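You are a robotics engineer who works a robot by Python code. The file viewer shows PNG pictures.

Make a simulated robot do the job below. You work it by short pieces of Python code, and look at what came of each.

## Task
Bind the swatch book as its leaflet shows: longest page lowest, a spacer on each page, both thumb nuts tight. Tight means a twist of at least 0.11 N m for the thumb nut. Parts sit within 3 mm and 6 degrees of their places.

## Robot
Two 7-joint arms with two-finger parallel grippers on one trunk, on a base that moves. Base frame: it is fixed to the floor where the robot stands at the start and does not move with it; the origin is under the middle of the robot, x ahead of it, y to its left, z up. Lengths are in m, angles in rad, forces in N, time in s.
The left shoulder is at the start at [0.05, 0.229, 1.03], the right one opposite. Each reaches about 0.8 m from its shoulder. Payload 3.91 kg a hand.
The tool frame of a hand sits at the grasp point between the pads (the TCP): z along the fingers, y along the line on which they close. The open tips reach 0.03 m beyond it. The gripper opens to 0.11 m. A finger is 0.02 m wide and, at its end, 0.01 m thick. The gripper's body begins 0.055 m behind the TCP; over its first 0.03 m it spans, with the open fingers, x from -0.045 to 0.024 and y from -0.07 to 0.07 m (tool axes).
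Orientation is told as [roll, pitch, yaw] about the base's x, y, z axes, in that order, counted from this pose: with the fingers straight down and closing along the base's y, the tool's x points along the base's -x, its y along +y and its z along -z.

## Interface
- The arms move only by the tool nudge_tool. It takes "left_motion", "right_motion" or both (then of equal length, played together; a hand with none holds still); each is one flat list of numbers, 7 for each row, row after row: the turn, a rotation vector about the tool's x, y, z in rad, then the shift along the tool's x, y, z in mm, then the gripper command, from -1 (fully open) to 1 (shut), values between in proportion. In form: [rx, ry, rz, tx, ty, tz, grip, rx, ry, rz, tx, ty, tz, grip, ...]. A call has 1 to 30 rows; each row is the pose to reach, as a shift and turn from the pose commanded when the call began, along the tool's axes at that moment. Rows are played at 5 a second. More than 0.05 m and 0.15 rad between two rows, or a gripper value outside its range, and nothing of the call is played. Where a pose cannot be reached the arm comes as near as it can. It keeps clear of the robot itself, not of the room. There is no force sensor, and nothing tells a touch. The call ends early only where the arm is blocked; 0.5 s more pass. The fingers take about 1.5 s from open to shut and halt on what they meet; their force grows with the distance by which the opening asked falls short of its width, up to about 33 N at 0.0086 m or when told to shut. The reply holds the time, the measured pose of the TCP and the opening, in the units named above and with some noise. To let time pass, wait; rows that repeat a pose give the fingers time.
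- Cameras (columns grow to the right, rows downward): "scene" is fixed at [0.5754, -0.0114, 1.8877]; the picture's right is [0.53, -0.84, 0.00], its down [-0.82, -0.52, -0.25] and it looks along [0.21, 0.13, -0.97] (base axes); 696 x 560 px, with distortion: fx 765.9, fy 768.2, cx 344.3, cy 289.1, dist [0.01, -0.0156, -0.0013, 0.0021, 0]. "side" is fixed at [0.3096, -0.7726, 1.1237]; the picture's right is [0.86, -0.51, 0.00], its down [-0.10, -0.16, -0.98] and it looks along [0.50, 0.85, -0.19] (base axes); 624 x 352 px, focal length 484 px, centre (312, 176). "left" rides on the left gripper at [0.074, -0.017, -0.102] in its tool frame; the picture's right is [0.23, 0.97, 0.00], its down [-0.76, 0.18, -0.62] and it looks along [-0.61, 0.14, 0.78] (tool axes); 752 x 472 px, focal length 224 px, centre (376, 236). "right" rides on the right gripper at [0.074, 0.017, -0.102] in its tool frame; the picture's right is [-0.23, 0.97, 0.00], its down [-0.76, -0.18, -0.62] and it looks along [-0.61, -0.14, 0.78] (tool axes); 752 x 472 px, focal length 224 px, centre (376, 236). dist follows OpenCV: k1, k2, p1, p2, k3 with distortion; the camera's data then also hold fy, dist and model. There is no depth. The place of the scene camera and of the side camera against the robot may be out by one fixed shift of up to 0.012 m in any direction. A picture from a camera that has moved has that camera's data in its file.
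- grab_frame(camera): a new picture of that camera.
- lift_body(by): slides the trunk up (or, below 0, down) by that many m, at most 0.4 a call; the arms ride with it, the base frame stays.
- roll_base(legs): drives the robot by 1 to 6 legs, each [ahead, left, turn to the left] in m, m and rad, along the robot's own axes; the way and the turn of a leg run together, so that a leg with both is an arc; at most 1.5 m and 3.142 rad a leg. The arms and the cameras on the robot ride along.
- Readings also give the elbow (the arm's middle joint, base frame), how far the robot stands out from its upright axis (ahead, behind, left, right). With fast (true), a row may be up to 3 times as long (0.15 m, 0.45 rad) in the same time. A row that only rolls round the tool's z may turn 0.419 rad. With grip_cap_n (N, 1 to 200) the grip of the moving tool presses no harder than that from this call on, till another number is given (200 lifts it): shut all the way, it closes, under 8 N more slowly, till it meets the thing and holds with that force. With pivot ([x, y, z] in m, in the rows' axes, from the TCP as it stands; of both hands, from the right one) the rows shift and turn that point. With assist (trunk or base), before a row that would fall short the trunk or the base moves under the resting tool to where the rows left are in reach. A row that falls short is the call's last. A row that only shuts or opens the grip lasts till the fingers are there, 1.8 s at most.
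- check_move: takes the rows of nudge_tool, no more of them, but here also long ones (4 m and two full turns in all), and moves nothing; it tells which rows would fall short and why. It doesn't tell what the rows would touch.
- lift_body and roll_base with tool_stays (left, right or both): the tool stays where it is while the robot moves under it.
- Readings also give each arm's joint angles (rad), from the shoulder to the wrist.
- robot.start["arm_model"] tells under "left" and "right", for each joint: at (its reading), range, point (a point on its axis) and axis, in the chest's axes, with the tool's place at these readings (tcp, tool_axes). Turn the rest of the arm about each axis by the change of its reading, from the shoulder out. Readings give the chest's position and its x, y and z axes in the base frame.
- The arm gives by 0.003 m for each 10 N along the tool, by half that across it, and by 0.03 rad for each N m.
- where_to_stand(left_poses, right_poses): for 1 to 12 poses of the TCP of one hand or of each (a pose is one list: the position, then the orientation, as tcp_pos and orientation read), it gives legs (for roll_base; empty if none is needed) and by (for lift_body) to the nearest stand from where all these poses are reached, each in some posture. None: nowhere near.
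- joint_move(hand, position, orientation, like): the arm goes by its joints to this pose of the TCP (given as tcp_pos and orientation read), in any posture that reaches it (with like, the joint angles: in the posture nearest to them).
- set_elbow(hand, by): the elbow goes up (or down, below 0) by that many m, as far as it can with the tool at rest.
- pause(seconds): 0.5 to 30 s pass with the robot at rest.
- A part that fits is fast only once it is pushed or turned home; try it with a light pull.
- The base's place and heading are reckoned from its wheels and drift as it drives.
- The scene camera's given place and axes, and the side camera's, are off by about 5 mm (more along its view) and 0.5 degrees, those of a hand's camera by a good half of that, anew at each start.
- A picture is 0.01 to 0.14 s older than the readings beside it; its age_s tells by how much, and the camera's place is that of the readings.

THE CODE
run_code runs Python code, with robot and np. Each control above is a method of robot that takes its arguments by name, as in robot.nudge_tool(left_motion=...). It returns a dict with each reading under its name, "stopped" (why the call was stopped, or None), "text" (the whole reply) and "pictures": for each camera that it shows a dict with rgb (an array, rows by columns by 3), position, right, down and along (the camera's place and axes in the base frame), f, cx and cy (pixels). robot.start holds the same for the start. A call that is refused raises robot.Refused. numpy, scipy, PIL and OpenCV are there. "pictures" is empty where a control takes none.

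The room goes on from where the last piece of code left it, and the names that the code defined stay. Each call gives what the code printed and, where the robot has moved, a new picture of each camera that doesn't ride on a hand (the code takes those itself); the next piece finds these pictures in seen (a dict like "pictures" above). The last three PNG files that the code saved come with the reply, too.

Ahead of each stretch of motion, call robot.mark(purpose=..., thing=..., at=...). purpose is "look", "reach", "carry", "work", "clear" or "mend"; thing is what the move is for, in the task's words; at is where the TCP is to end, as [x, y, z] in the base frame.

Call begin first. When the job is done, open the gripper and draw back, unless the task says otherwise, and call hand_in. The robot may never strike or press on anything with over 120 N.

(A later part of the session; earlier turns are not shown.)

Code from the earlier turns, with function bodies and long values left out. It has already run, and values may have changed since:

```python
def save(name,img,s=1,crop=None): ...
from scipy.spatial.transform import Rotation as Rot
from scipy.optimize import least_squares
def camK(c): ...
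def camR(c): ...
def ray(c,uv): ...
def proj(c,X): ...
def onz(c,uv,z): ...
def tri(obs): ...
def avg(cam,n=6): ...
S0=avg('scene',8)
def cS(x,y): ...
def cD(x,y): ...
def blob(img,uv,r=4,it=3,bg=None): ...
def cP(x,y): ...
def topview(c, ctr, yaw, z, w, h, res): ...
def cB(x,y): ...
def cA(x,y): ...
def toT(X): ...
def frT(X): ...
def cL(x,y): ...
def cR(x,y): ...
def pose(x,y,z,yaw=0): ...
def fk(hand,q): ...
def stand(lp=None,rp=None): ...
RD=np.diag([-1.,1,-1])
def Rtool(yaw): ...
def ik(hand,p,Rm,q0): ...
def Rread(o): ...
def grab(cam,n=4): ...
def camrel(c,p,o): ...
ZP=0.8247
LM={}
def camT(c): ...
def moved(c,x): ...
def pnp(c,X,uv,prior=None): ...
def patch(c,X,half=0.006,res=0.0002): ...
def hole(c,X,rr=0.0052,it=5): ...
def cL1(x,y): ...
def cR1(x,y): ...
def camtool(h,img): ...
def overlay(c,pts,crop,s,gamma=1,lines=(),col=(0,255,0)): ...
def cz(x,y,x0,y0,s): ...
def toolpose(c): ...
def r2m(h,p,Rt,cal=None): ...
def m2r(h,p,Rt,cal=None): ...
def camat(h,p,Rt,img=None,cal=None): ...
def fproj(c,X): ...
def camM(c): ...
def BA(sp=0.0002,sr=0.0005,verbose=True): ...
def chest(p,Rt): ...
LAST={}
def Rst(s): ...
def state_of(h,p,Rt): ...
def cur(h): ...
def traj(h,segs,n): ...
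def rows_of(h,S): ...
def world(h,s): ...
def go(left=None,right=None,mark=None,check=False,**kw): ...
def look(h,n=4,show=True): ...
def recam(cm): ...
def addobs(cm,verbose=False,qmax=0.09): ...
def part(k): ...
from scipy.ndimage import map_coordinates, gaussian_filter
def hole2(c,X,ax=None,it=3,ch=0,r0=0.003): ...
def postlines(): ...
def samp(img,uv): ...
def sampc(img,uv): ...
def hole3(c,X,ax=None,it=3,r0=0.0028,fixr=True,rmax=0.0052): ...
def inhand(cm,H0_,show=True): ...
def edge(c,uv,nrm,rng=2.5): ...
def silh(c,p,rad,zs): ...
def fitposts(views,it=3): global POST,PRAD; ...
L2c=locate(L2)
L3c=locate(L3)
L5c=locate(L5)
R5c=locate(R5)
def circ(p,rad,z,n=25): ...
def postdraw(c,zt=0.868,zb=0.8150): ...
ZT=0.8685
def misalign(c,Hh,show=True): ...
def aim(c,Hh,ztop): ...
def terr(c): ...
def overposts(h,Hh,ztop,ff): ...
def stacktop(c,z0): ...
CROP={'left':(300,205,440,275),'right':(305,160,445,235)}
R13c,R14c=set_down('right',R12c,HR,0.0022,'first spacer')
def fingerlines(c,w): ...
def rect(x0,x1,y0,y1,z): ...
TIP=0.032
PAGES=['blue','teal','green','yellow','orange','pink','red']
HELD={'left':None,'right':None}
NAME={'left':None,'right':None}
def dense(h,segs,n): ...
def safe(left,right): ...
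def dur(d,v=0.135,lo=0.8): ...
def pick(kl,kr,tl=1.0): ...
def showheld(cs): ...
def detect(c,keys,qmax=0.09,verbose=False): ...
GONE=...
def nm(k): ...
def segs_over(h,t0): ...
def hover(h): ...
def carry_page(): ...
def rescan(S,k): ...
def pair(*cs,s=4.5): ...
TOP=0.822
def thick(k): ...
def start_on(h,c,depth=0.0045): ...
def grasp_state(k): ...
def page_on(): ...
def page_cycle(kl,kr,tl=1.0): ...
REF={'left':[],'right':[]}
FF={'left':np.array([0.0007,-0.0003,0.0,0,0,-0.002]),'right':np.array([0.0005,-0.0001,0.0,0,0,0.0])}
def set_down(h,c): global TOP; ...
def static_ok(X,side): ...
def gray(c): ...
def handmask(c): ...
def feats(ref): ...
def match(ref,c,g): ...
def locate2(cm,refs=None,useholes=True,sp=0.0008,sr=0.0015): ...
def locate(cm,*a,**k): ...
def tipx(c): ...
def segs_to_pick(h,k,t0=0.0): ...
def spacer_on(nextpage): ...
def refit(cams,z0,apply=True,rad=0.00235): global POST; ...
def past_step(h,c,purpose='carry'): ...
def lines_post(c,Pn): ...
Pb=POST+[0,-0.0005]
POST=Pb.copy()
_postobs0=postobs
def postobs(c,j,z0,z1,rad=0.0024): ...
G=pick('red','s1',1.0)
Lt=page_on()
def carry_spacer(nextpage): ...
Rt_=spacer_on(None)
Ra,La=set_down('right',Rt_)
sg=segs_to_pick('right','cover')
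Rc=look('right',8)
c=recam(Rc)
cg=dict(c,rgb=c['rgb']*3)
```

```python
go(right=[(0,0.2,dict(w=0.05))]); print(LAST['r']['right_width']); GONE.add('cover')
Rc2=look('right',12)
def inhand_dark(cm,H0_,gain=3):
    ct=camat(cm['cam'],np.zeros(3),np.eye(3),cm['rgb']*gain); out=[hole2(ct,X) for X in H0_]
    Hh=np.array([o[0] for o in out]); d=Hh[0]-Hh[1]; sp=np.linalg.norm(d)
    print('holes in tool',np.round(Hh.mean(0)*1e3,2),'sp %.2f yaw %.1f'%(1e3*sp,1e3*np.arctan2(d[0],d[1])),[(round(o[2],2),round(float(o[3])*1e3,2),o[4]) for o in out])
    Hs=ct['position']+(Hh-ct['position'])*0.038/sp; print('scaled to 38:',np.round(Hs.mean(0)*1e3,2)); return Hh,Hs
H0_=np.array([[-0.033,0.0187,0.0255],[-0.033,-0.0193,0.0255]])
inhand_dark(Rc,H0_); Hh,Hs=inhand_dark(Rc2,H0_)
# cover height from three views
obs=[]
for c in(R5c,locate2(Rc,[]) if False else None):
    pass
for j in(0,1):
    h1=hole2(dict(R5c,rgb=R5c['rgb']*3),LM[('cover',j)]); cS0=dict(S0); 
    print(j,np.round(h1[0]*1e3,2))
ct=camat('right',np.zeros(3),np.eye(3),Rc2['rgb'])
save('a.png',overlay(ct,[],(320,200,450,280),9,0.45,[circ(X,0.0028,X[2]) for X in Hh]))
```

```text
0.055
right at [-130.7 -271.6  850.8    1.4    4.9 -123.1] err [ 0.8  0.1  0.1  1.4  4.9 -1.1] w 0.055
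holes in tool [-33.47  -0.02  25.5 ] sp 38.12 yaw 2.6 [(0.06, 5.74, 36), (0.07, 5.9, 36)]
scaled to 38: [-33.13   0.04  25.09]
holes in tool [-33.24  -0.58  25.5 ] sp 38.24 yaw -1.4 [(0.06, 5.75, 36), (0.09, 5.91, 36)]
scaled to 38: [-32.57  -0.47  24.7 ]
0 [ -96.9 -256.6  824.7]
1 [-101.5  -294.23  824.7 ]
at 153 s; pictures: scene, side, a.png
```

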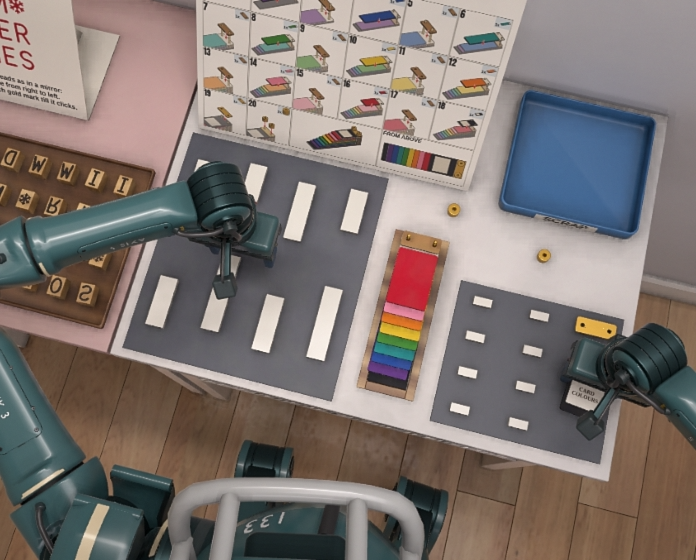

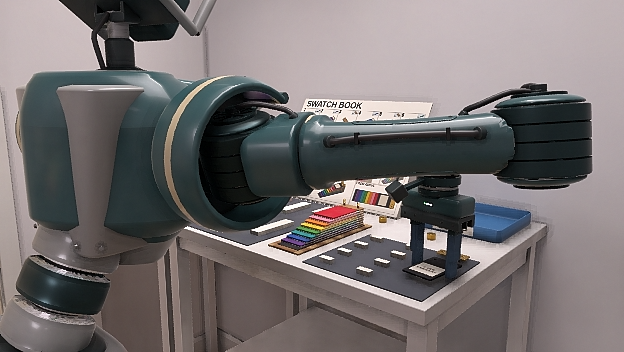

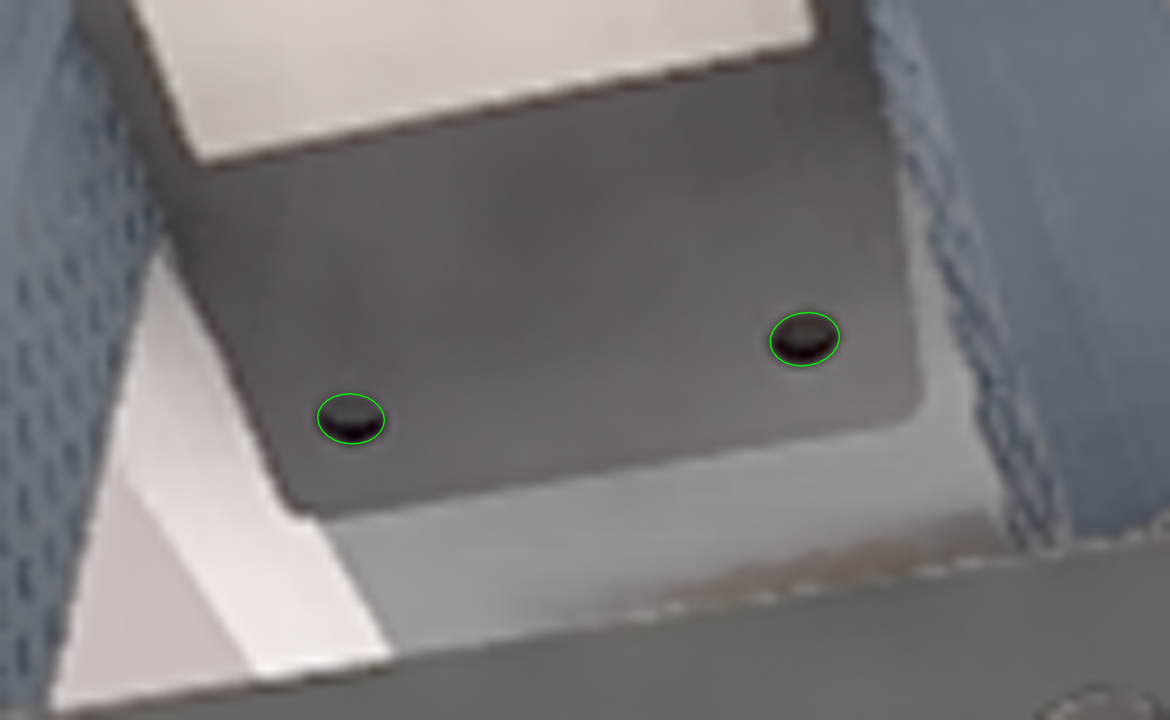

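```python
HELD['right']=ct['position']+(Hh-ct['position'])*(0.025-ct['position'][2])/(0.0255-ct['position'][2]); NAME['right']='cover'; print(HELD['right'].mean(0))
aa=np.arange(-5,6); DD=np.c_[np.tile(aa,11),np.repeat(aa,11)]
def match1(ref,X,c,g,rng=4):
    q=fproj(c,X)
    if not(10<q[0]<741 and 10<q[1]<460): return None
    uvr=fproj(ref,onz(c,q+DD,X[2])); T=map_coordinates(ref['g'],[uvr[:,1],uvr[:,0]],order=1); T=T-T.mean(); nT=np.linalg.norm(T)
    if nT<100: return None
    d=np.zeros(2)
    for it in range(10):
        U=q+d+DD; f=lambda o: map_coordinates(g,[U[:,1]+o[1],U[:,0]+o[0]],order=1)
        I=f((0,0)); J=np.c_[f((.5,0))-f((-.5,0)),f((0,.5))-f((0,-.5))]
        x=np.linalg.lstsq(np.c_[J,-T,-np.ones(len(T))],-I,rcond=None)[0]; d+=np.clip(x[:2],-1,1)
    I=I-I.mean(); ncc=I@T/(np.linalg.norm(I)*nT+1e-9); ev=np.linalg.eigvalsh(J.T@J)
    return (q+d,ncc) if np.abs(d).max()<rng and ev[0]>0.06*ev[1] else None
def deepen(A,Bs):
    out=[]; gs=[gray(B) for B in Bs]
    for p,X0 in feats(A):
        obs=[]
        for B,g in zip(Bs,gs):
            ms=[m for m in(match1(A,onz(A,p,z),B,g,3) for z in(0.810,0.816,0.822)) if m is not None and m[1]>0.975]
            if ms: obs.append((B,max(ms,key=lambda m:m[1])[0]))
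        if not obs: continue
        s=least_squares(lambda z:np.concatenate([fproj(B,onz(A,p,z[0]))-uv for B,uv in obs]),[0.818],x_scale=1e-3)
        if np.abs(s.fun).max()<0.4 and np.linalg.norm(s.jac)>150 and 0.806<s.x[0]<0.828: out.append((p,onz(A,p,s.x[0])))
    return out
print([np.round(r_['tp']*1e3).tolist() for r_ in REF['right'][-8:]],[np.round(r_['tp']*1e3).tolist() for r_ in REF['left'][-4:]])
A=[r_ for r_ in REF['right'] if abs(r_['tp'][1])<0.01 and r_['tp'][2]>0.897][-1]
Bs=[REF['left'][-4],REF['left'][-1]]
F3=deepen(A,Bs); print(len(F3),np.round(sorted(X[2]*1e3 for p,X in F3),1))
def locate3(cm,sets,sp=0.0008,sr=0.0015):
    h=cm['cam']; cm=recam(cm); p0,R0_=cm['tp'],cm['tR']; g=gray(cm); c=cm
    mk=lambda x: camat(h,p0+x[:3],Rot.from_rotvec(x[3:]).as_matrix()@R0_,cm['rgb'])
    for it in range(2):
        M=[(X,m[0]) for A,F in sets for p,X in F for m in[match1(A,X,c,g)] if m is not None and m[1]>0.975]
        if len(M)<3: print('too few'); cm['det']={}; cm['sd']=np.r_[[sp]*3,[sr]*3]; return cm
        X=np.array([m[0] for m in M]); uv=np.array([m[1] for m in M]); w=np.full(len(M),1/0.2); w0=w.copy(); x=np.zeros(6)
        for k in range(6):
            s=least_squares(lambda x: np.r_[((fproj(mk(x),X)-uv)*w[:,None]).ravel(),x[:3]/sp,x[3:]/sr],x,x_scale=1e-3); x=s.x
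            e=np.linalg.norm(fproj(mk(x),X)-uv,axis=1); w=w0/(1+(e/(0.8 if k<2 else 0.35))**2)
        c=dict(cm); c.update(mk(x)); c['tp']=p0+x[:3]; c['tR']=Rot.from_rotvec(x[3:]).as_matrix()@R0_
    c['sd']=np.sqrt(np.diag(np.linalg.inv(s.jac.T@s.jac))); c['det']={}; c['X']=X[e<0.4]; c.pop('feats',None); c.pop('g',None)
    print(h,'3d',len(M),'in',int((e<0.4).sum()),'corr',np.round(x*1e3,1),'sd',np.round(c['sd'][:3]*1e3,2),'med',round(float(np.median(e)),3)); return c
A2=REF['left'][-4]; F32=deepen(A2,[A,REF['right'][-1]]); print(len(F32)); SETS=[(A,F3),(A2,F32)]
for c in(REF['right'][-1],R13c): t=locate3(c,SETS); print((t['tp']-c['tp'])*1e3)
def thick(k): return 0.002 if k in PAGES else 0.0035 if k=='cover' else 0.002 if k=='brass' else 0.003
sr=[(0,1.0,dict(z=0.907))]+segs_over('right',0.6); safe(None,sr)
go(right=sr,mark=('carry','front cover','right'))
Rh=locate3(look('right',8,False),SETS); misalign(Rh,HELD['right']); terr(Rh)
Ls=look('left',6,False); Ls=locate3(Ls,SETS)
save('a.png',np.hstack([overlay(Rh,[],(315,205,455,275),4.5,0.6,lines_post(Rh,POST)),overlay(Ls,[],(0,210,140,280),4.5,0.6,lines_post(Ls,POST))]))
```

```text
[-0.0328 -0.0005  0.025 ]
[[1.0, -0.0, 880.0], [1.0, -0.0, 880.0], [-31.0, -190.0, 906.0], [-31.0, -190.0, 906.0], [2.0, 1.0, 901.0], [1.0, -0.0, 890.0], [1.0, -0.0, 885.0], [1.0, -0.0, 885.0]] [[-30.0, -1.0, 899.0], [-31.0, -1.0, 890.0], [-31.0, -0.0, 884.0], [-31.0, -0.0, 884.0]]
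19 [811.3 811.4 820.7 820.8 820.9 821.  821.  821.4 821.4 821.4 821.5 821.5 821.5 821.6 821.6 821.8 821.9 822.  822.1]
21
right 3d 37 in 36 corr [-0.  -0.5 -0.6  0.9  0.3 -0.8] sd [0.06 0.07 0.04] med 0.12
[0.0416 0.0447 0.0922]
right 3d 5 in 4 corr [-0.6 -0.2 -0.3  0.2  0.2  0.2] sd [0.22 0.31 0.43] med 0.273
[-0.0052  0.0127  0.1689]
right 3d 37 in 37 corr [-0.2  0.5 -1.   0.3  0.4  0.5] sd [0.07 0.09 0.05] med 0.095
holes-posts mm [ 0.55 -0.31] yaw -3.3 mrad top z 875.2 each [[0.61, -0.26], [0.48, -0.35]]
true-cmd [ 0.4  -0.47  0.26 -0.94  1.88 -3.31] [1.817, 0.267, -1.773, 1.424, -1.314, 1.477, -2.014]
left 3d 5 in 2 corr [ 0.  -0.5 -0.3 -0.5  0.1  0.2] sd [0.36 0.26 0.38] med 0.64
at 157 s; pictures: scene, side, a.png
```

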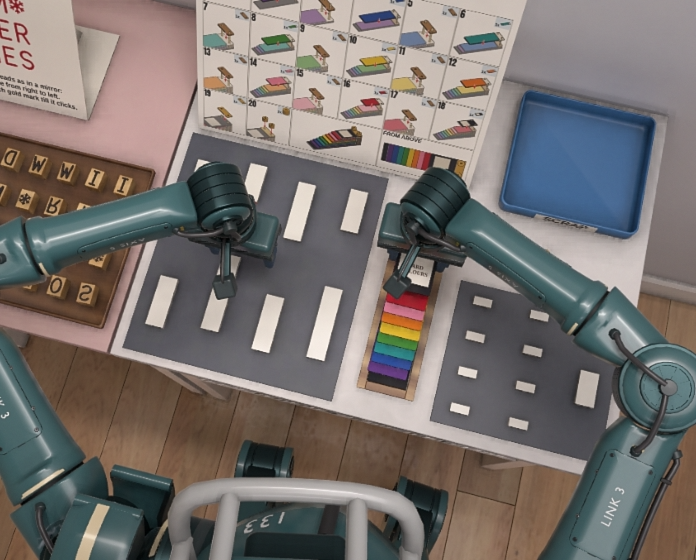

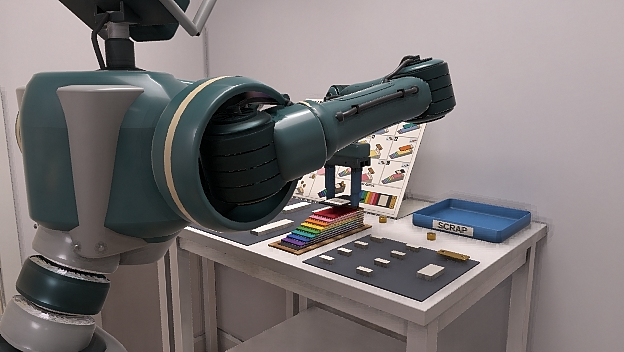

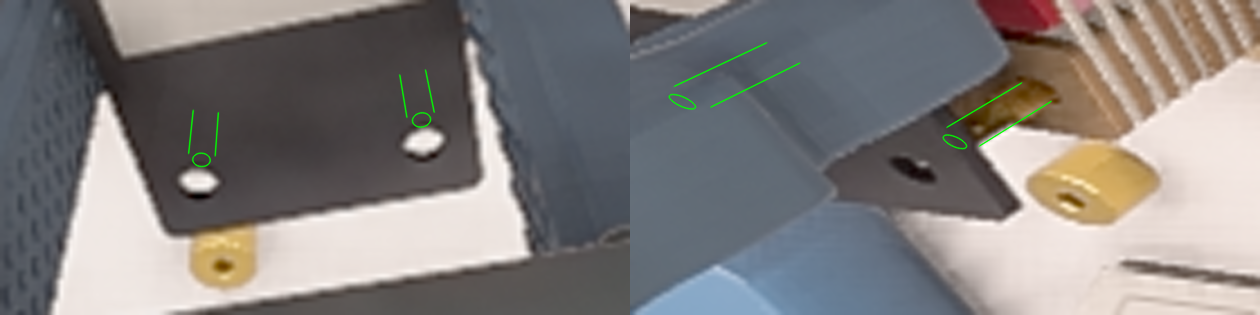

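```python
inhand(Rh,HELD['right'])
_locate1=locate
def locate(cm,*a,**k): return locate3(cm,SETS)
FF['right'][:2]=[0.0002,-0.0003]
Rt_=start_on('right',Rh,0.004)
save('a.png',overlay(Rt_,[],(315,205,455,275),6,0.6))
```

```text
right holes in tool [-31.56  -0.25  25.  ] sp 37.76 yaw -1.0 mrad [(0.33, 4.79, 36), (0.31, 4.84, 36)]
right 3d 38 in 38 corr [ 0.1 -0.4 -0.6  0.4  1.4 -0.1] sd [0.06 0.08 0.04] med 0.121
holes-posts mm [-0.74  0.14] yaw -3.5 mrad top z 864.2 each [[-0.67, 0.18], [-0.8, 0.09]]
true-cmd [-0.45 -0.21 -0.04 -1.21  2.45 -3.53] [1.801, 0.269, -1.784, 1.433, -1.328, 1.457, -2.005]
at 158 s; pictures: scene, side, a.png
```

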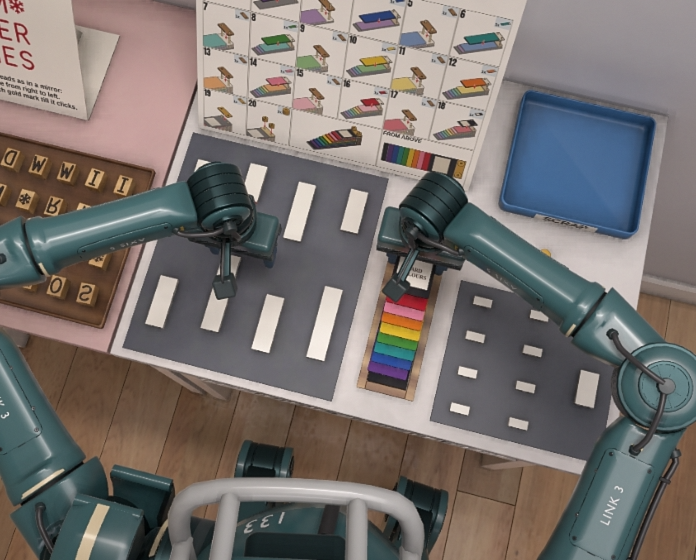

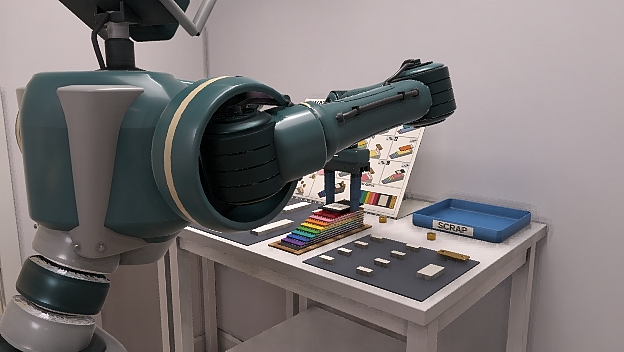

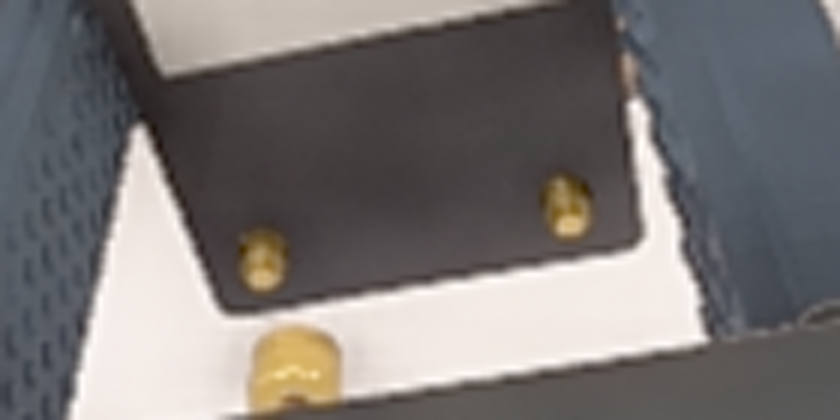

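```python
s=cur('right')
go(right=[(0,0.2,dict(x=s[0]+0.0005)),(0.0,0.6,dict(z=0.887))],mark=('carry','front cover','right'))
c1=locate(look('right',4,False)); misalign(c1,HELD['right']); e=terr(c1); assert e[2]<0.0012
go(right=[(0,0.2,dict(w=0.066))],mark=('clear','front cover','right')); HELD['right']=None
Ra=locate(look('right',6,False)); La=locate(look('left',6,False))
pm=POST.mean(0)
save('a.png',np.hstack([overlay(Ra,[],(315,205,455,275),4.5,0.6,lines_post(Ra,POST)+[rect(pm[0]-0.08,pm[0]+0.011,pm[1]-0.028,pm[1]+0.028,0.8575)]),overlay(La,[],(0,200,140,270),4.5,0.6)]))
Db=avg('side',6); save('b.png',Db['rgb'],9,(265,185,385,260))
```

```text
right 3d 39 in 39 corr [ 0.6 -0.2  0.1  0.2 -0.2  2.2] sd [0.06 0.08 0.04] med 0.139
holes-posts mm [0.44 0.28] yaw -3.6 mrad top z 862.1 each [[0.51, 0.33], [0.37, 0.24]]
true-cmd [ 0.22 -0.07  0.21 -1.01  2.33 -3.65] [1.796, 0.267, -1.785, 1.428, -1.332, 1.456, -2.009]
right 3d 39 in 39 corr [ 0.6 -0.2  0.   0.1 -0.6  2.2] sd [0.06 0.08 0.04] med 0.136
left 3d 5 in 2 corr [-0.1 -0.5 -0.2 -0.5  0.1  0.3] sd [0.37 0.27 0.39] med 0.663
at 160 s; pictures: scene, side, a.png, b.png
```

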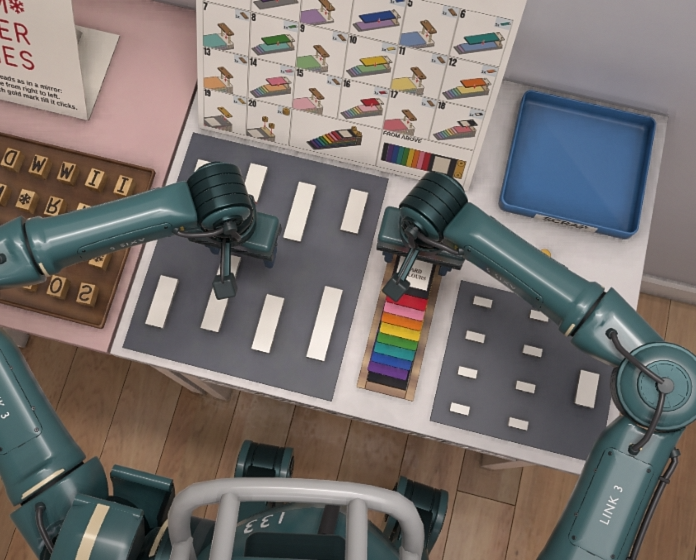

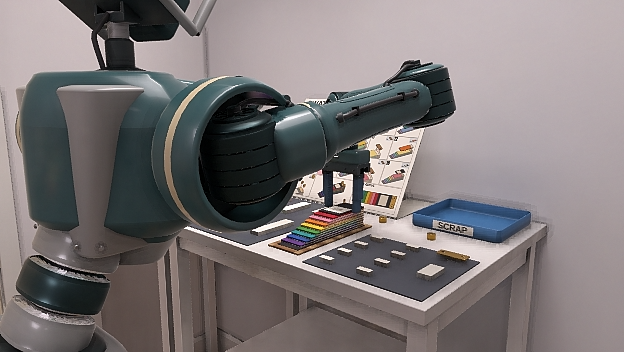

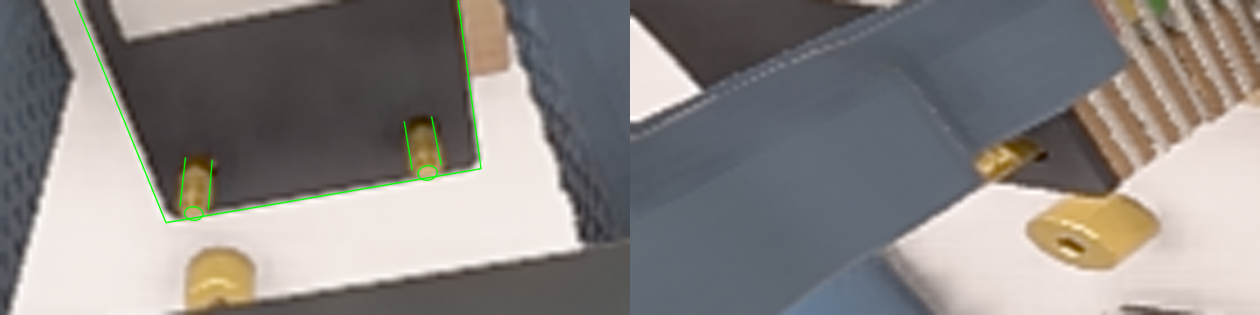

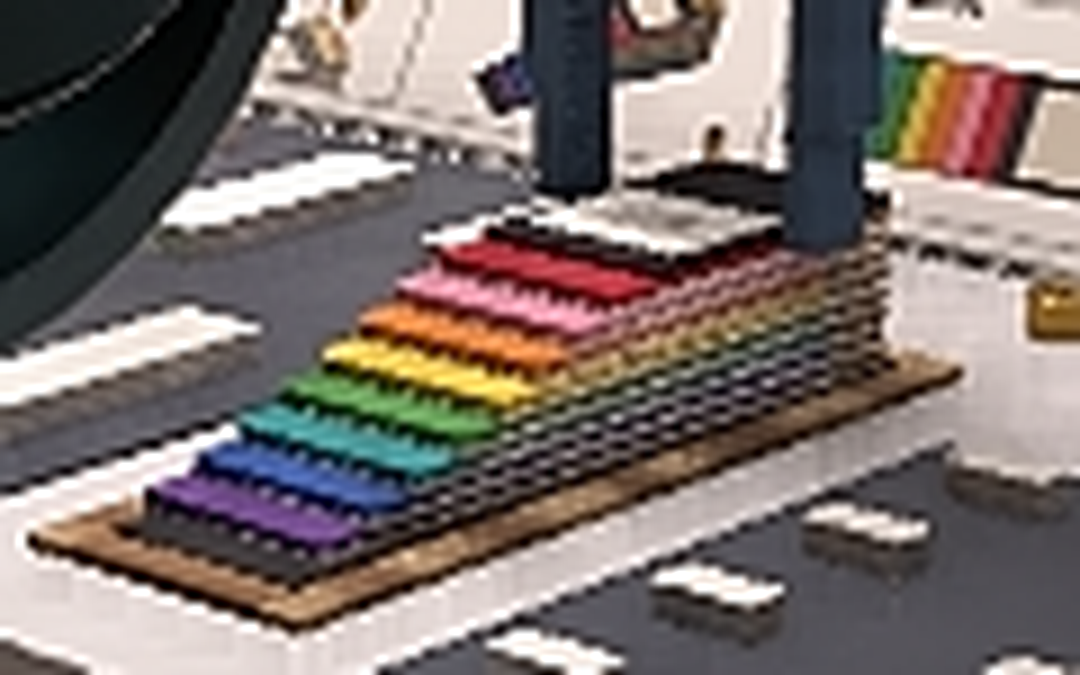

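```python
TOP=0.8572
sg=segs_to_pick('right','brass'); safe(None,sg)
go(right=sg,mark=('reach','brass plate','right'))
Rc=look('right',6); c=recam(Rc); pre=(np.array([LM[('brass',0)],LM[('brass',1)]])-c['tp'])@c['tR']; print(pre*1e3)
Hh,Hs=inhand_dark(Rc,pre,1); assert abs(Hs.mean(0)[1])<0.003 and 0.023<Hs.mean(0)[2]<0.0285
go(right=[(0,0.2,dict(w=0.05))]); print(LAST['r']['right_width']); GONE.add('brass')
Rc2=look('right',10); H0_=Hh.copy(); H0_[:,1]-=H0_[:,1].mean()+0.0004
Hh,Hs=inhand_dark(Rc2,H0_,1); inhand(Rc2,Hh)
ct=camat('right',np.zeros(3),np.eye(3),Rc2['rgb'])
save('a.png',overlay(ct,[],CROP['right'],7,0.8,[circ(X,0.0028,X[2]) for X in Hh]))
```

```text
right at [ -53.5 -268.1  850.4   -0.2    1.5    0.4] err [-1.1 -0.2  0.5 -0.2  1.5  1.3] w 0.0658
[[ -1.6588  19.2445  26.5048]
 [ -1.6092 -18.7555  26.5124]]
holes in tool [-1.52  0.4  26.51] sp 37.76 yaw -3.0 [(0.09, 5.32, 36), (0.11, 4.88, 36)]
scaled to 38: [-1.99  0.29 27.33]
0.0557
right at [ -53.4 -268.   850.4   -0.4    1.2    0.4] err [-1.  -0.2  0.5 -0.4  1.2  1.3] w 0.0557
holes in tool [-1.21 -0.35 26.51] sp 37.74 yaw -8.4 [(0.1, 5.29, 36), (0.13, 4.92, 36)]
scaled to 38: [-1.72 -0.48 27.39]
right holes in tool [-1.33 -0.38 26.51] sp 37.85 yaw -8.8 mrad [(0.14, 5.52, 36), (0.22, 5.13, 36)]
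at 164 s; pictures: scene, side, a.png
```

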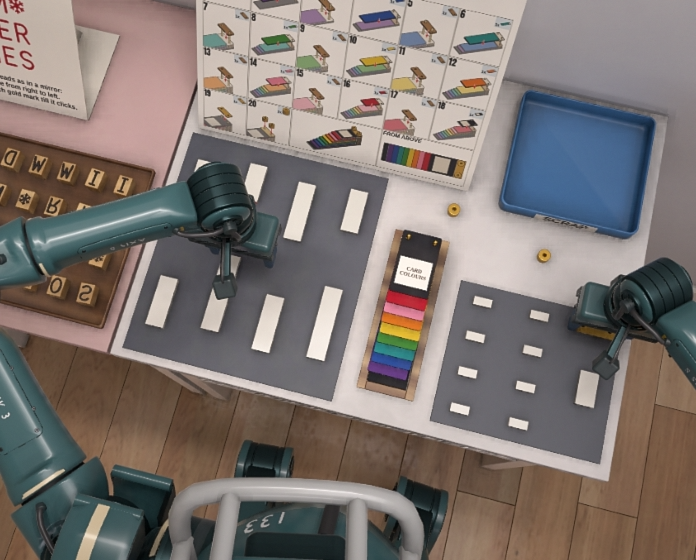

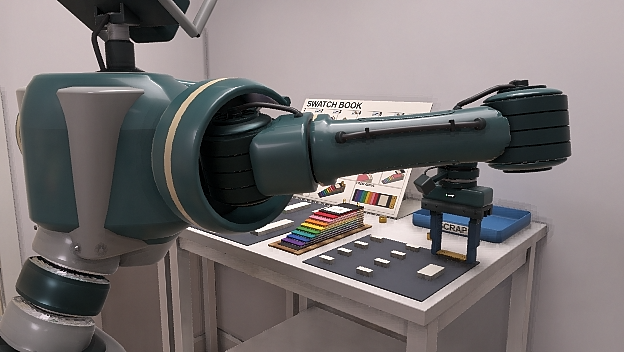

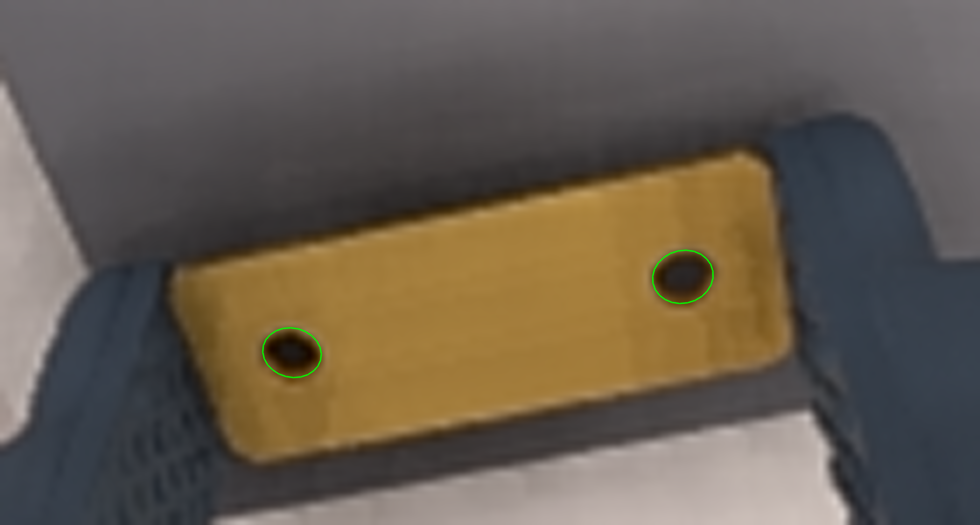

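```python
Hh=inhand(Rc2,Hh,False)*0.5+Hh*0.5
HELD['right']=ct['position']+(Hh-ct['position'])*(0.0269-ct['position'][2])/(Hh[0,2]-ct['position'][2]); NAME['right']='brass'; print(HELD['right']*1e3)
d=HELD['right'][0]-HELD['right'][1]; m=HELD['right'].mean(0); d[0]*=0.6; d*=0.019/np.linalg.norm(d); HELD['right']=np.array([m+d,m-d])
sr=[(0,1.0,dict(z=0.908))]+segs_over('right',0.6); safe(None,sr)
go(right=sr,mark=('carry','brass plate','right'))
Rh=locate(look('right',6,False)); misalign(Rh,HELD['right']); terr(Rh); assert Rh['sd'][:3].max()<0.0003
Rt_=start_on('right',Rh,0.0045)
pair(Rh,Rt_)
```

```text
[[ -1.6587  18.5353  26.9   ]
 [ -1.3344 -19.3761  26.9077]]
right 3d 40 in 39 corr [-0.  -0.3 -0.1  2.5 -0.5 -1.5] sd [0.07 0.08 0.04] med 0.098
holes-posts mm [0.3  0.68] yaw 1.2 mrad top z 873.6 each [[0.28, 0.68], [0.32, 0.68]]
true-cmd [ 0.41  0.45  0.13 -2.62 -3.31  1.16] [1.808, 0.211, -1.787, 1.262, -1.302, 1.487, -2.126]
right 3d 39 in 38 corr [-0.8  0.  -0.7  0.6 -0.4 -0.2] sd [0.06 0.07 0.04] med 0.111
holes-posts mm [-0.1  -0.12] yaw 1.2 mrad top z 864.2 each [[-0.12, -0.12], [-0.08, -0.12]]
true-cmd [ 0.16 -0.17  0.35 -1.97 -3.72  1.23] [1.794, 0.215, -1.794, 1.272, -1.314, 1.471, -2.121]
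at 169 s; pictures: scene, side, a.png
```

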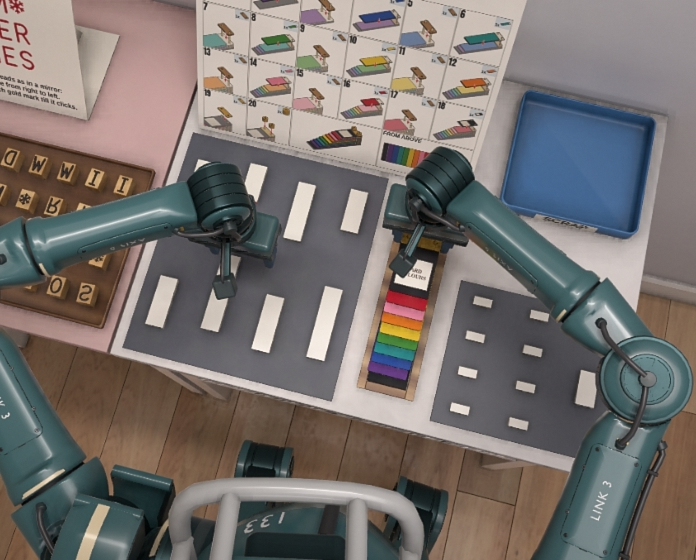

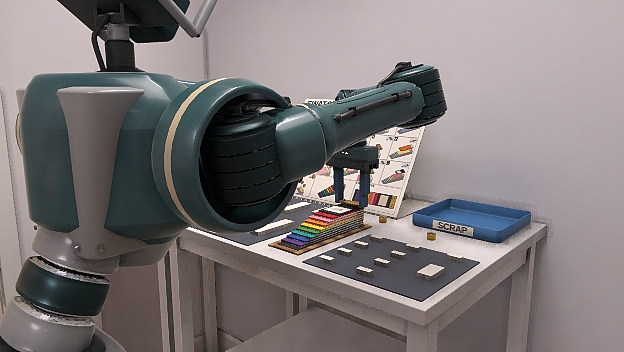

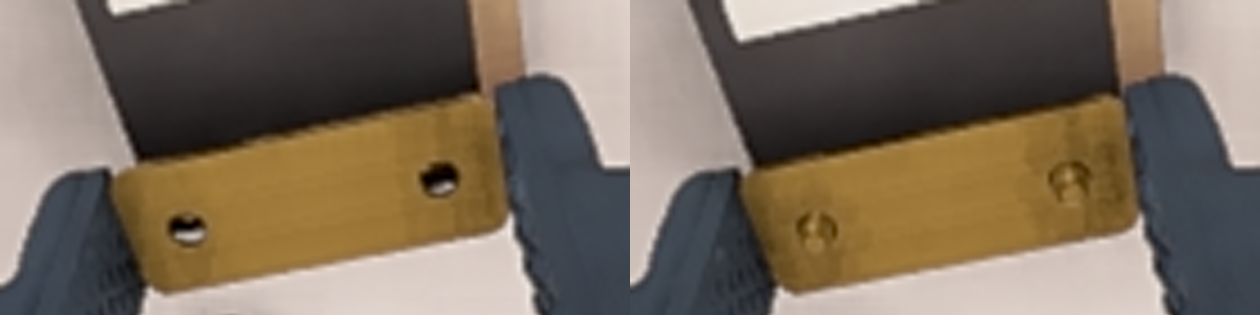

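```python
go(right=[(0,0.4,dict(z=0.8894))],mark=('carry','brass plate','right'))
go(right=[(0,0.2,dict(w=0.066))],mark=('clear','brass plate','right')); HELD['right']=None
Ra=locate(look('right',8,False)); La=locate(look('left',8,False)); terr(Ra)
pm=POST.mean(0)
save('a.png',np.hstack([overlay(Ra,[],CROP['right'],4.5,0.8,lines_post(Ra,POST)+[rect(pm[0]-0.011,pm[0]+0.011,pm[1]-0.028,pm[1]+0.028,0.859)])[:315],overlay(La,[],(0,200,140,270),4.5,0.6)]))
def nutlines(c,p,z0,z1,rad): return [circ(p,rad,z0,37),circ(p,rad,z1,37),circ(p,0.0025,z1)]+silh(c,np.array(p[:2]),rad,np.array([z0,z1]))
def crop_at(c,X,half,s,lines=(),gamma=0.9):
    u,v=np.round(fproj(c,np.array(X))).astype(int); u=np.clip(u,half,751-half); v=np.clip(v,half,471-half)
    return overlay(c,[],(u-half,v-half,u+half,v+half),s,gamma,lines)
N1=np.array([0.0745,-0.0365]); N2=np.array([0.037,-0.1775])
views1=[L3c,R5c,Ra,L2c]; views2=[L5c,R5c,Ra,Lt]
save('b.png',np.vstack([np.hstack([crop_at(c,[*N,0.816],22,8,nutlines(c,N,0.8097,0.8217,0.009)) for c in vs]) for N,vs in((N1,views1),(N2,views2))]))
```

```text
right 3d 40 in 40 corr [ 0.1  0.7 -1.4  0.   0.8  0.6] sd [0.06 0.07 0.04] med 0.099
left 3d 5 in 2 corr [-0.  -0.5 -0.2 -0.5  0.1  0.3] sd [0.36 0.26 0.38] med 0.623
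true-cmd [ 0.08 -0.05  0.44 -2.28 -3.86  1.41] [1.792, 0.215, -1.796, 1.272, -1.316, 1.47, -2.121]
at 171 s; pictures: scene, side, a.png, b.png
```

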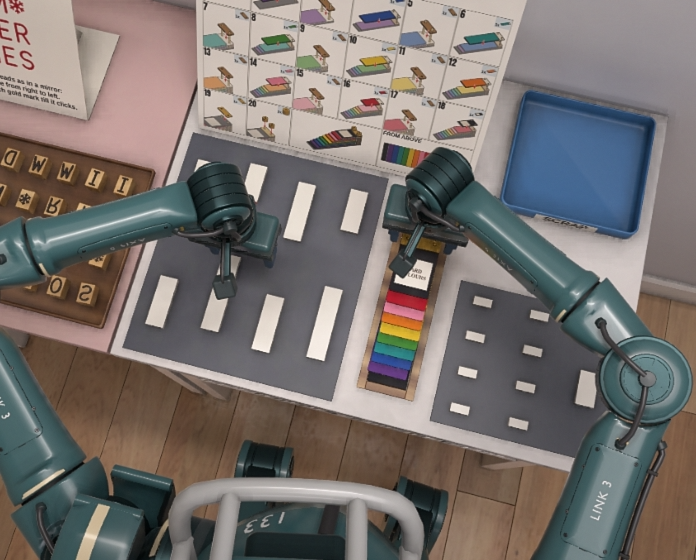

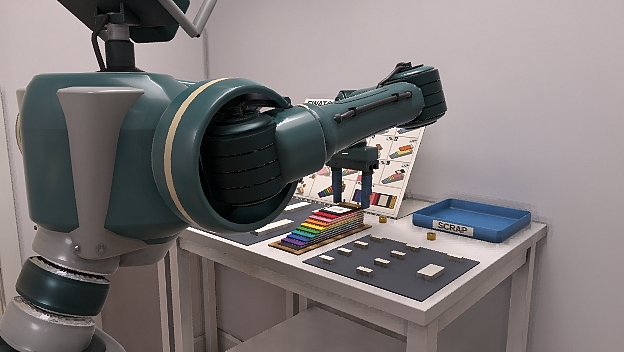

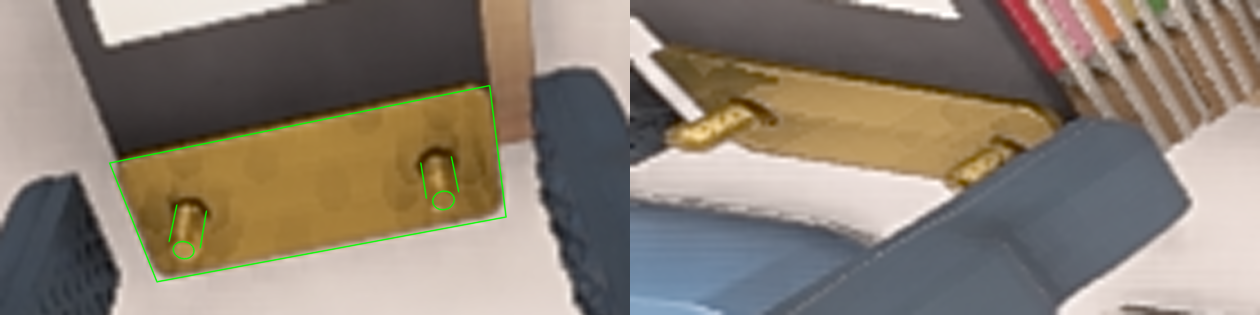

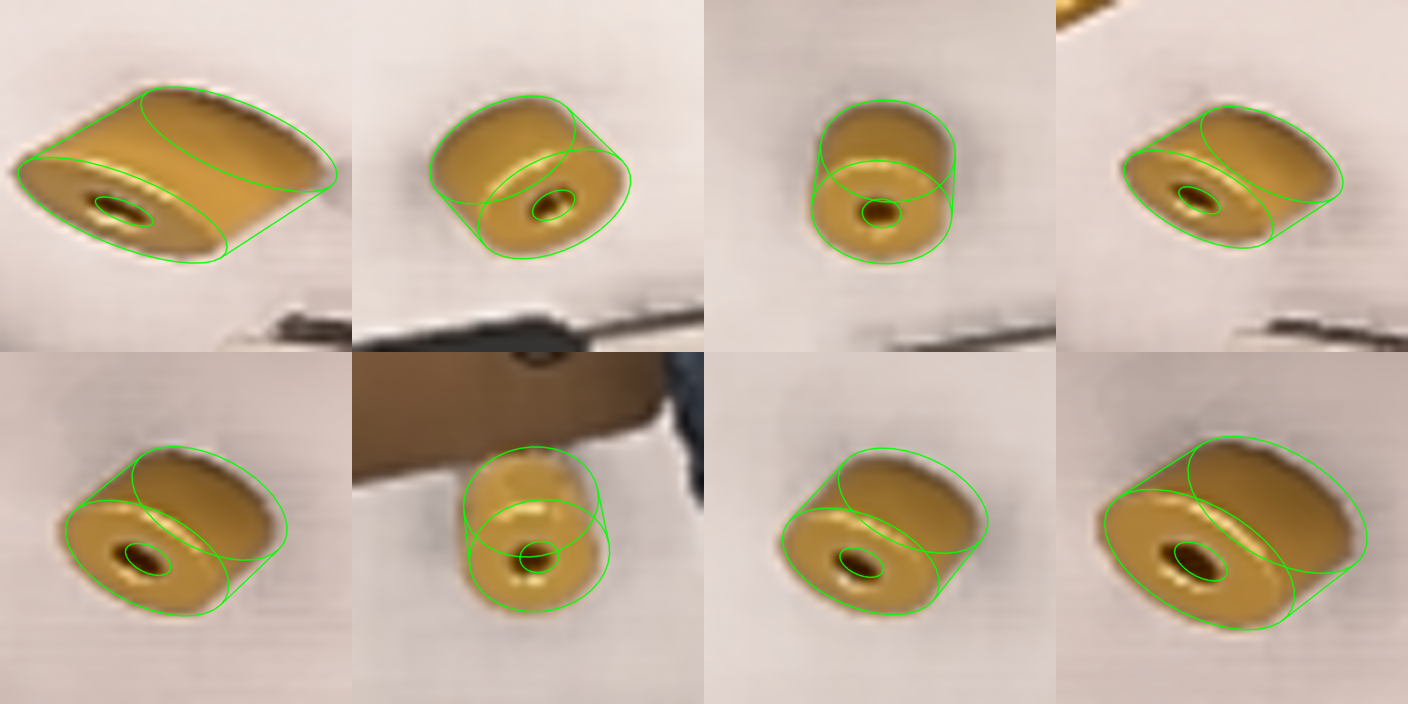

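```python
TOP=0.859
def nut_outline(c,p,z0,z1,rad=0.009,fil=0.001):
    "points on the nut's silhouette, with image normals"
    prof=[(rad-fil+fil*np.cos(a),z1-fil+fil*np.sin(a)) for a in(0,0.52,1.05,1.57)]+[(rad-fil+fil*np.cos(a),z0+fil-fil*np.sin(a)) for a in(0,0.52,1.05,1.57)]
    return fproj(c,np.vstack([circ(p,r_,z,97) for r_,z in prof]))
DIRS=np.c_[np.cos(np.arange(40)*np.pi/20),np.sin(np.arange(40)*np.pi/20)]
def nutfit(views,p,z0=0.810,z1=0.822,rad=0.009,free=(0,1,2,3,4)):
    x=np.array([*p,z0,z1,rad])
    for it in range(3):
        ob=[]
        for c in views:
            U=nut_outline(c,x[:2],x[2],x[3],x[4]); pts=U[(U@DIRS.T).argmax(0)]; off,g=edge(c,pts,DIRS,2.0); k=g>30
            ob.append((c,DIRS[k],((pts*DIRS).sum(1)+off)[k]))
        def f(d):
            y=x.copy(); y[list(free)]+=d
            return np.concatenate([(nut_outline(c,y[:2],y[2],y[3],y[4])@D.T).max(0)-m for c,D,m in ob])
        s=least_squares(f,np.zeros(len(free)),x_scale=1e-3,diff_step=None,loss='soft_l1',f_scale=0.2); x[list(free)]+=s.x
    print('nut',np.round(x*1e3,2),'rms',round(float(np.sqrt(np.mean(s.fun**2))),2)); return x
n1=nutfit(views1,N1); n2=nutfit([L5c,Ra,Lt],N2+[0,-0.001]); N1=n1[:2]; N2=n2[:2]
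sg=[(0,0.6,dict(z=0.903)),(0.2,1.2,dict(x=N1[0],y=N1[1],yaw=0,rx=0,ry=0)),(0.8,0.8,dict(w=0.034)),(1.0,1.4,dict(z=0.8442))]
safe(None,sg); go(None,sg,check=True)
go(None,sg,mark=('reach','first thumb nut','right'))
Rn=look('right',6); c=recam(Rn); ctn=camat('right',np.zeros(3),RD,Rn['rgb'])
x=nutfit([ctn],[0,0],-0.0342,-0.0222,n1[4],(0,1))
save('a.png',overlay(c,[],(300,150,460,240),6,0.8,nutlines(c,N1,0.810,0.822,0.009)))
```

```text
nut [ 74.15 -37.   809.52 822.16   8.87] rms 0.14
nut [  37.57 -178.79  809.3   822.12    8.87] rms 0.14
every row is in reach
right at [ 74.4 -38.1 843.5   3.1  -3.    2.5] err [ 0.2 -1.1 -0.7  3.1 -3.   2.5] w 0.0338
nut [  0.11   1.04 -34.2  -22.2    8.87] rms 0.21
at 173 s; pictures: scene, side, a.png
```

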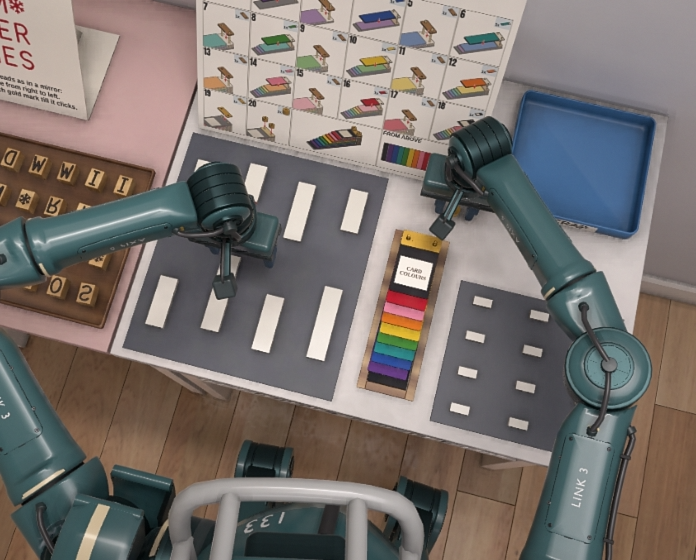

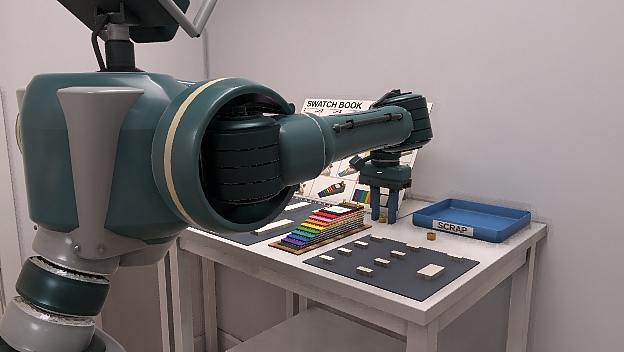

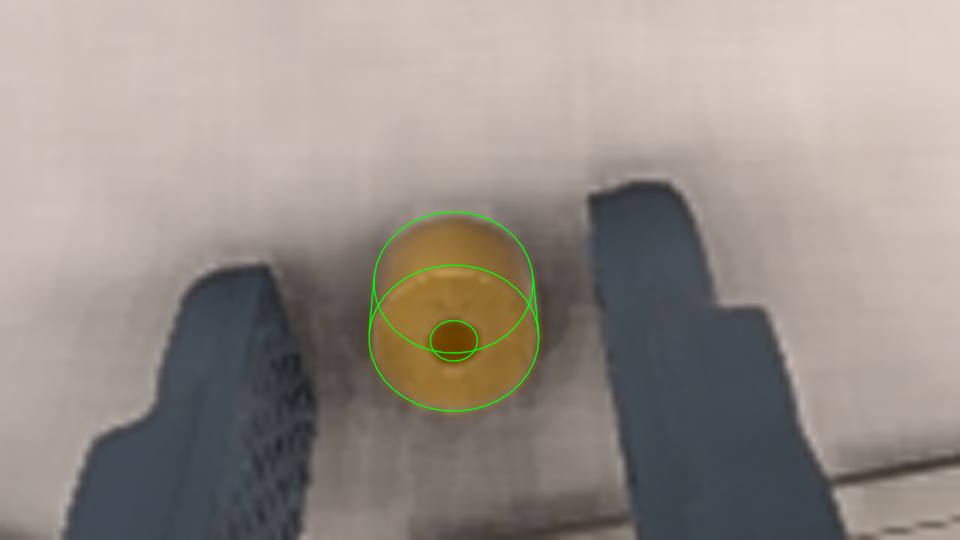

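```python
r=go(None,[(0,0.2,dict(w=0.0))],grip_cap_n=20); print(r['right_width'],r['clock'])
Rn2=look('right',8); ctn=camat('right',np.zeros(3),RD,Rn2['rgb'])
xn=nutfit([ctn],[0,-0.0004],-0.0340,-0.0217,0.00887,(0,1)); nutfit([ctn],[0,-0.0004],-0.0340,-0.0217,0.00887,(0,1,2))
hh=hole2(ctn,[xn[0],xn[1],-0.0222],r0=0.0025); print(None if hh is None else (hh[0]*1e3,hh[2:]))
im1=overlay(ctn,[],(345,170,405,230),9,0.8,nutlines(ctn,xn[:2],xn[2],xn[3],0.00887))
NUT=np.array([xn[0],xn[1],-0.034])   # bottom centre, in table-like axes from the TCP
p=POST[0]
sg=[(0,1.2,dict(z=0.911)),(0.7,1.2,dict(x=p[0]-NUT[0]-FF['right'][0],y=p[1]-NUT[1]-FF['right'][1])),(1.6,0.6,dict(z=ZT+0.034+0.003))]
S=dense('right',sg,11); assert all(s[2]-0.034>ZT+0.002 for s in S if s[0]<0.028)
go(None,sg,mark=('carry','first thumb nut','right'))
Rh=locate(look('right',8,False)); terr(Rh); La=locate(look('left',8,False))
def nutpos(c): return c['tp']+c['tR']@(RD@NUT)
print('nut bottom - post',np.round((nutpos(Rh)-[*p,ZT])*1e3,2))
q=nutpos(Rh)
save('a.png',np.hstack([im1,overlay(Rh,[],(345,170,405,230),9,0.8,lines_post(Rh,POST))]))
save('b.png',overlay(La,[],(0,200,140,280),7,0.6,lines_post(La,POST)+nutlines(La,q[:2],q[2],q[2]+0.012,0.009)))
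```

```text
0.0165 174.6
right at [ 73.8 -38.  844.8   2.1  -2.5   1.8] err [-0.3 -1.   0.6  2.1 -2.5  1.8] w 0.0165
nut [ -0.36  -0.53 -34.   -21.7    8.87] rms 0.92
nut [  3.8   -1.88 -42.95 -21.7    8.87] rms 0.45
None
right 3d 39 in 39 corr [ 0.1 -0.2 -0.3 -0.5  1.   0.2] sd [0.08 0.09 0.04] med 0.129
true-cmd [-0.09  0.83  0.46  0.74  2.44  3.43] [1.803, 0.15, -1.772, 1.197, -1.293, 1.506, -2.121]
left 3d 5 in 2 corr [ 0.  -0.5 -0.2 -0.4  0.1  0.2] sd [0.36 0.26 0.38] med 0.611
nut bottom - post [-0.37  1.16  3.46]
at 177 s; pictures: scene, side, a.png, b.png
```

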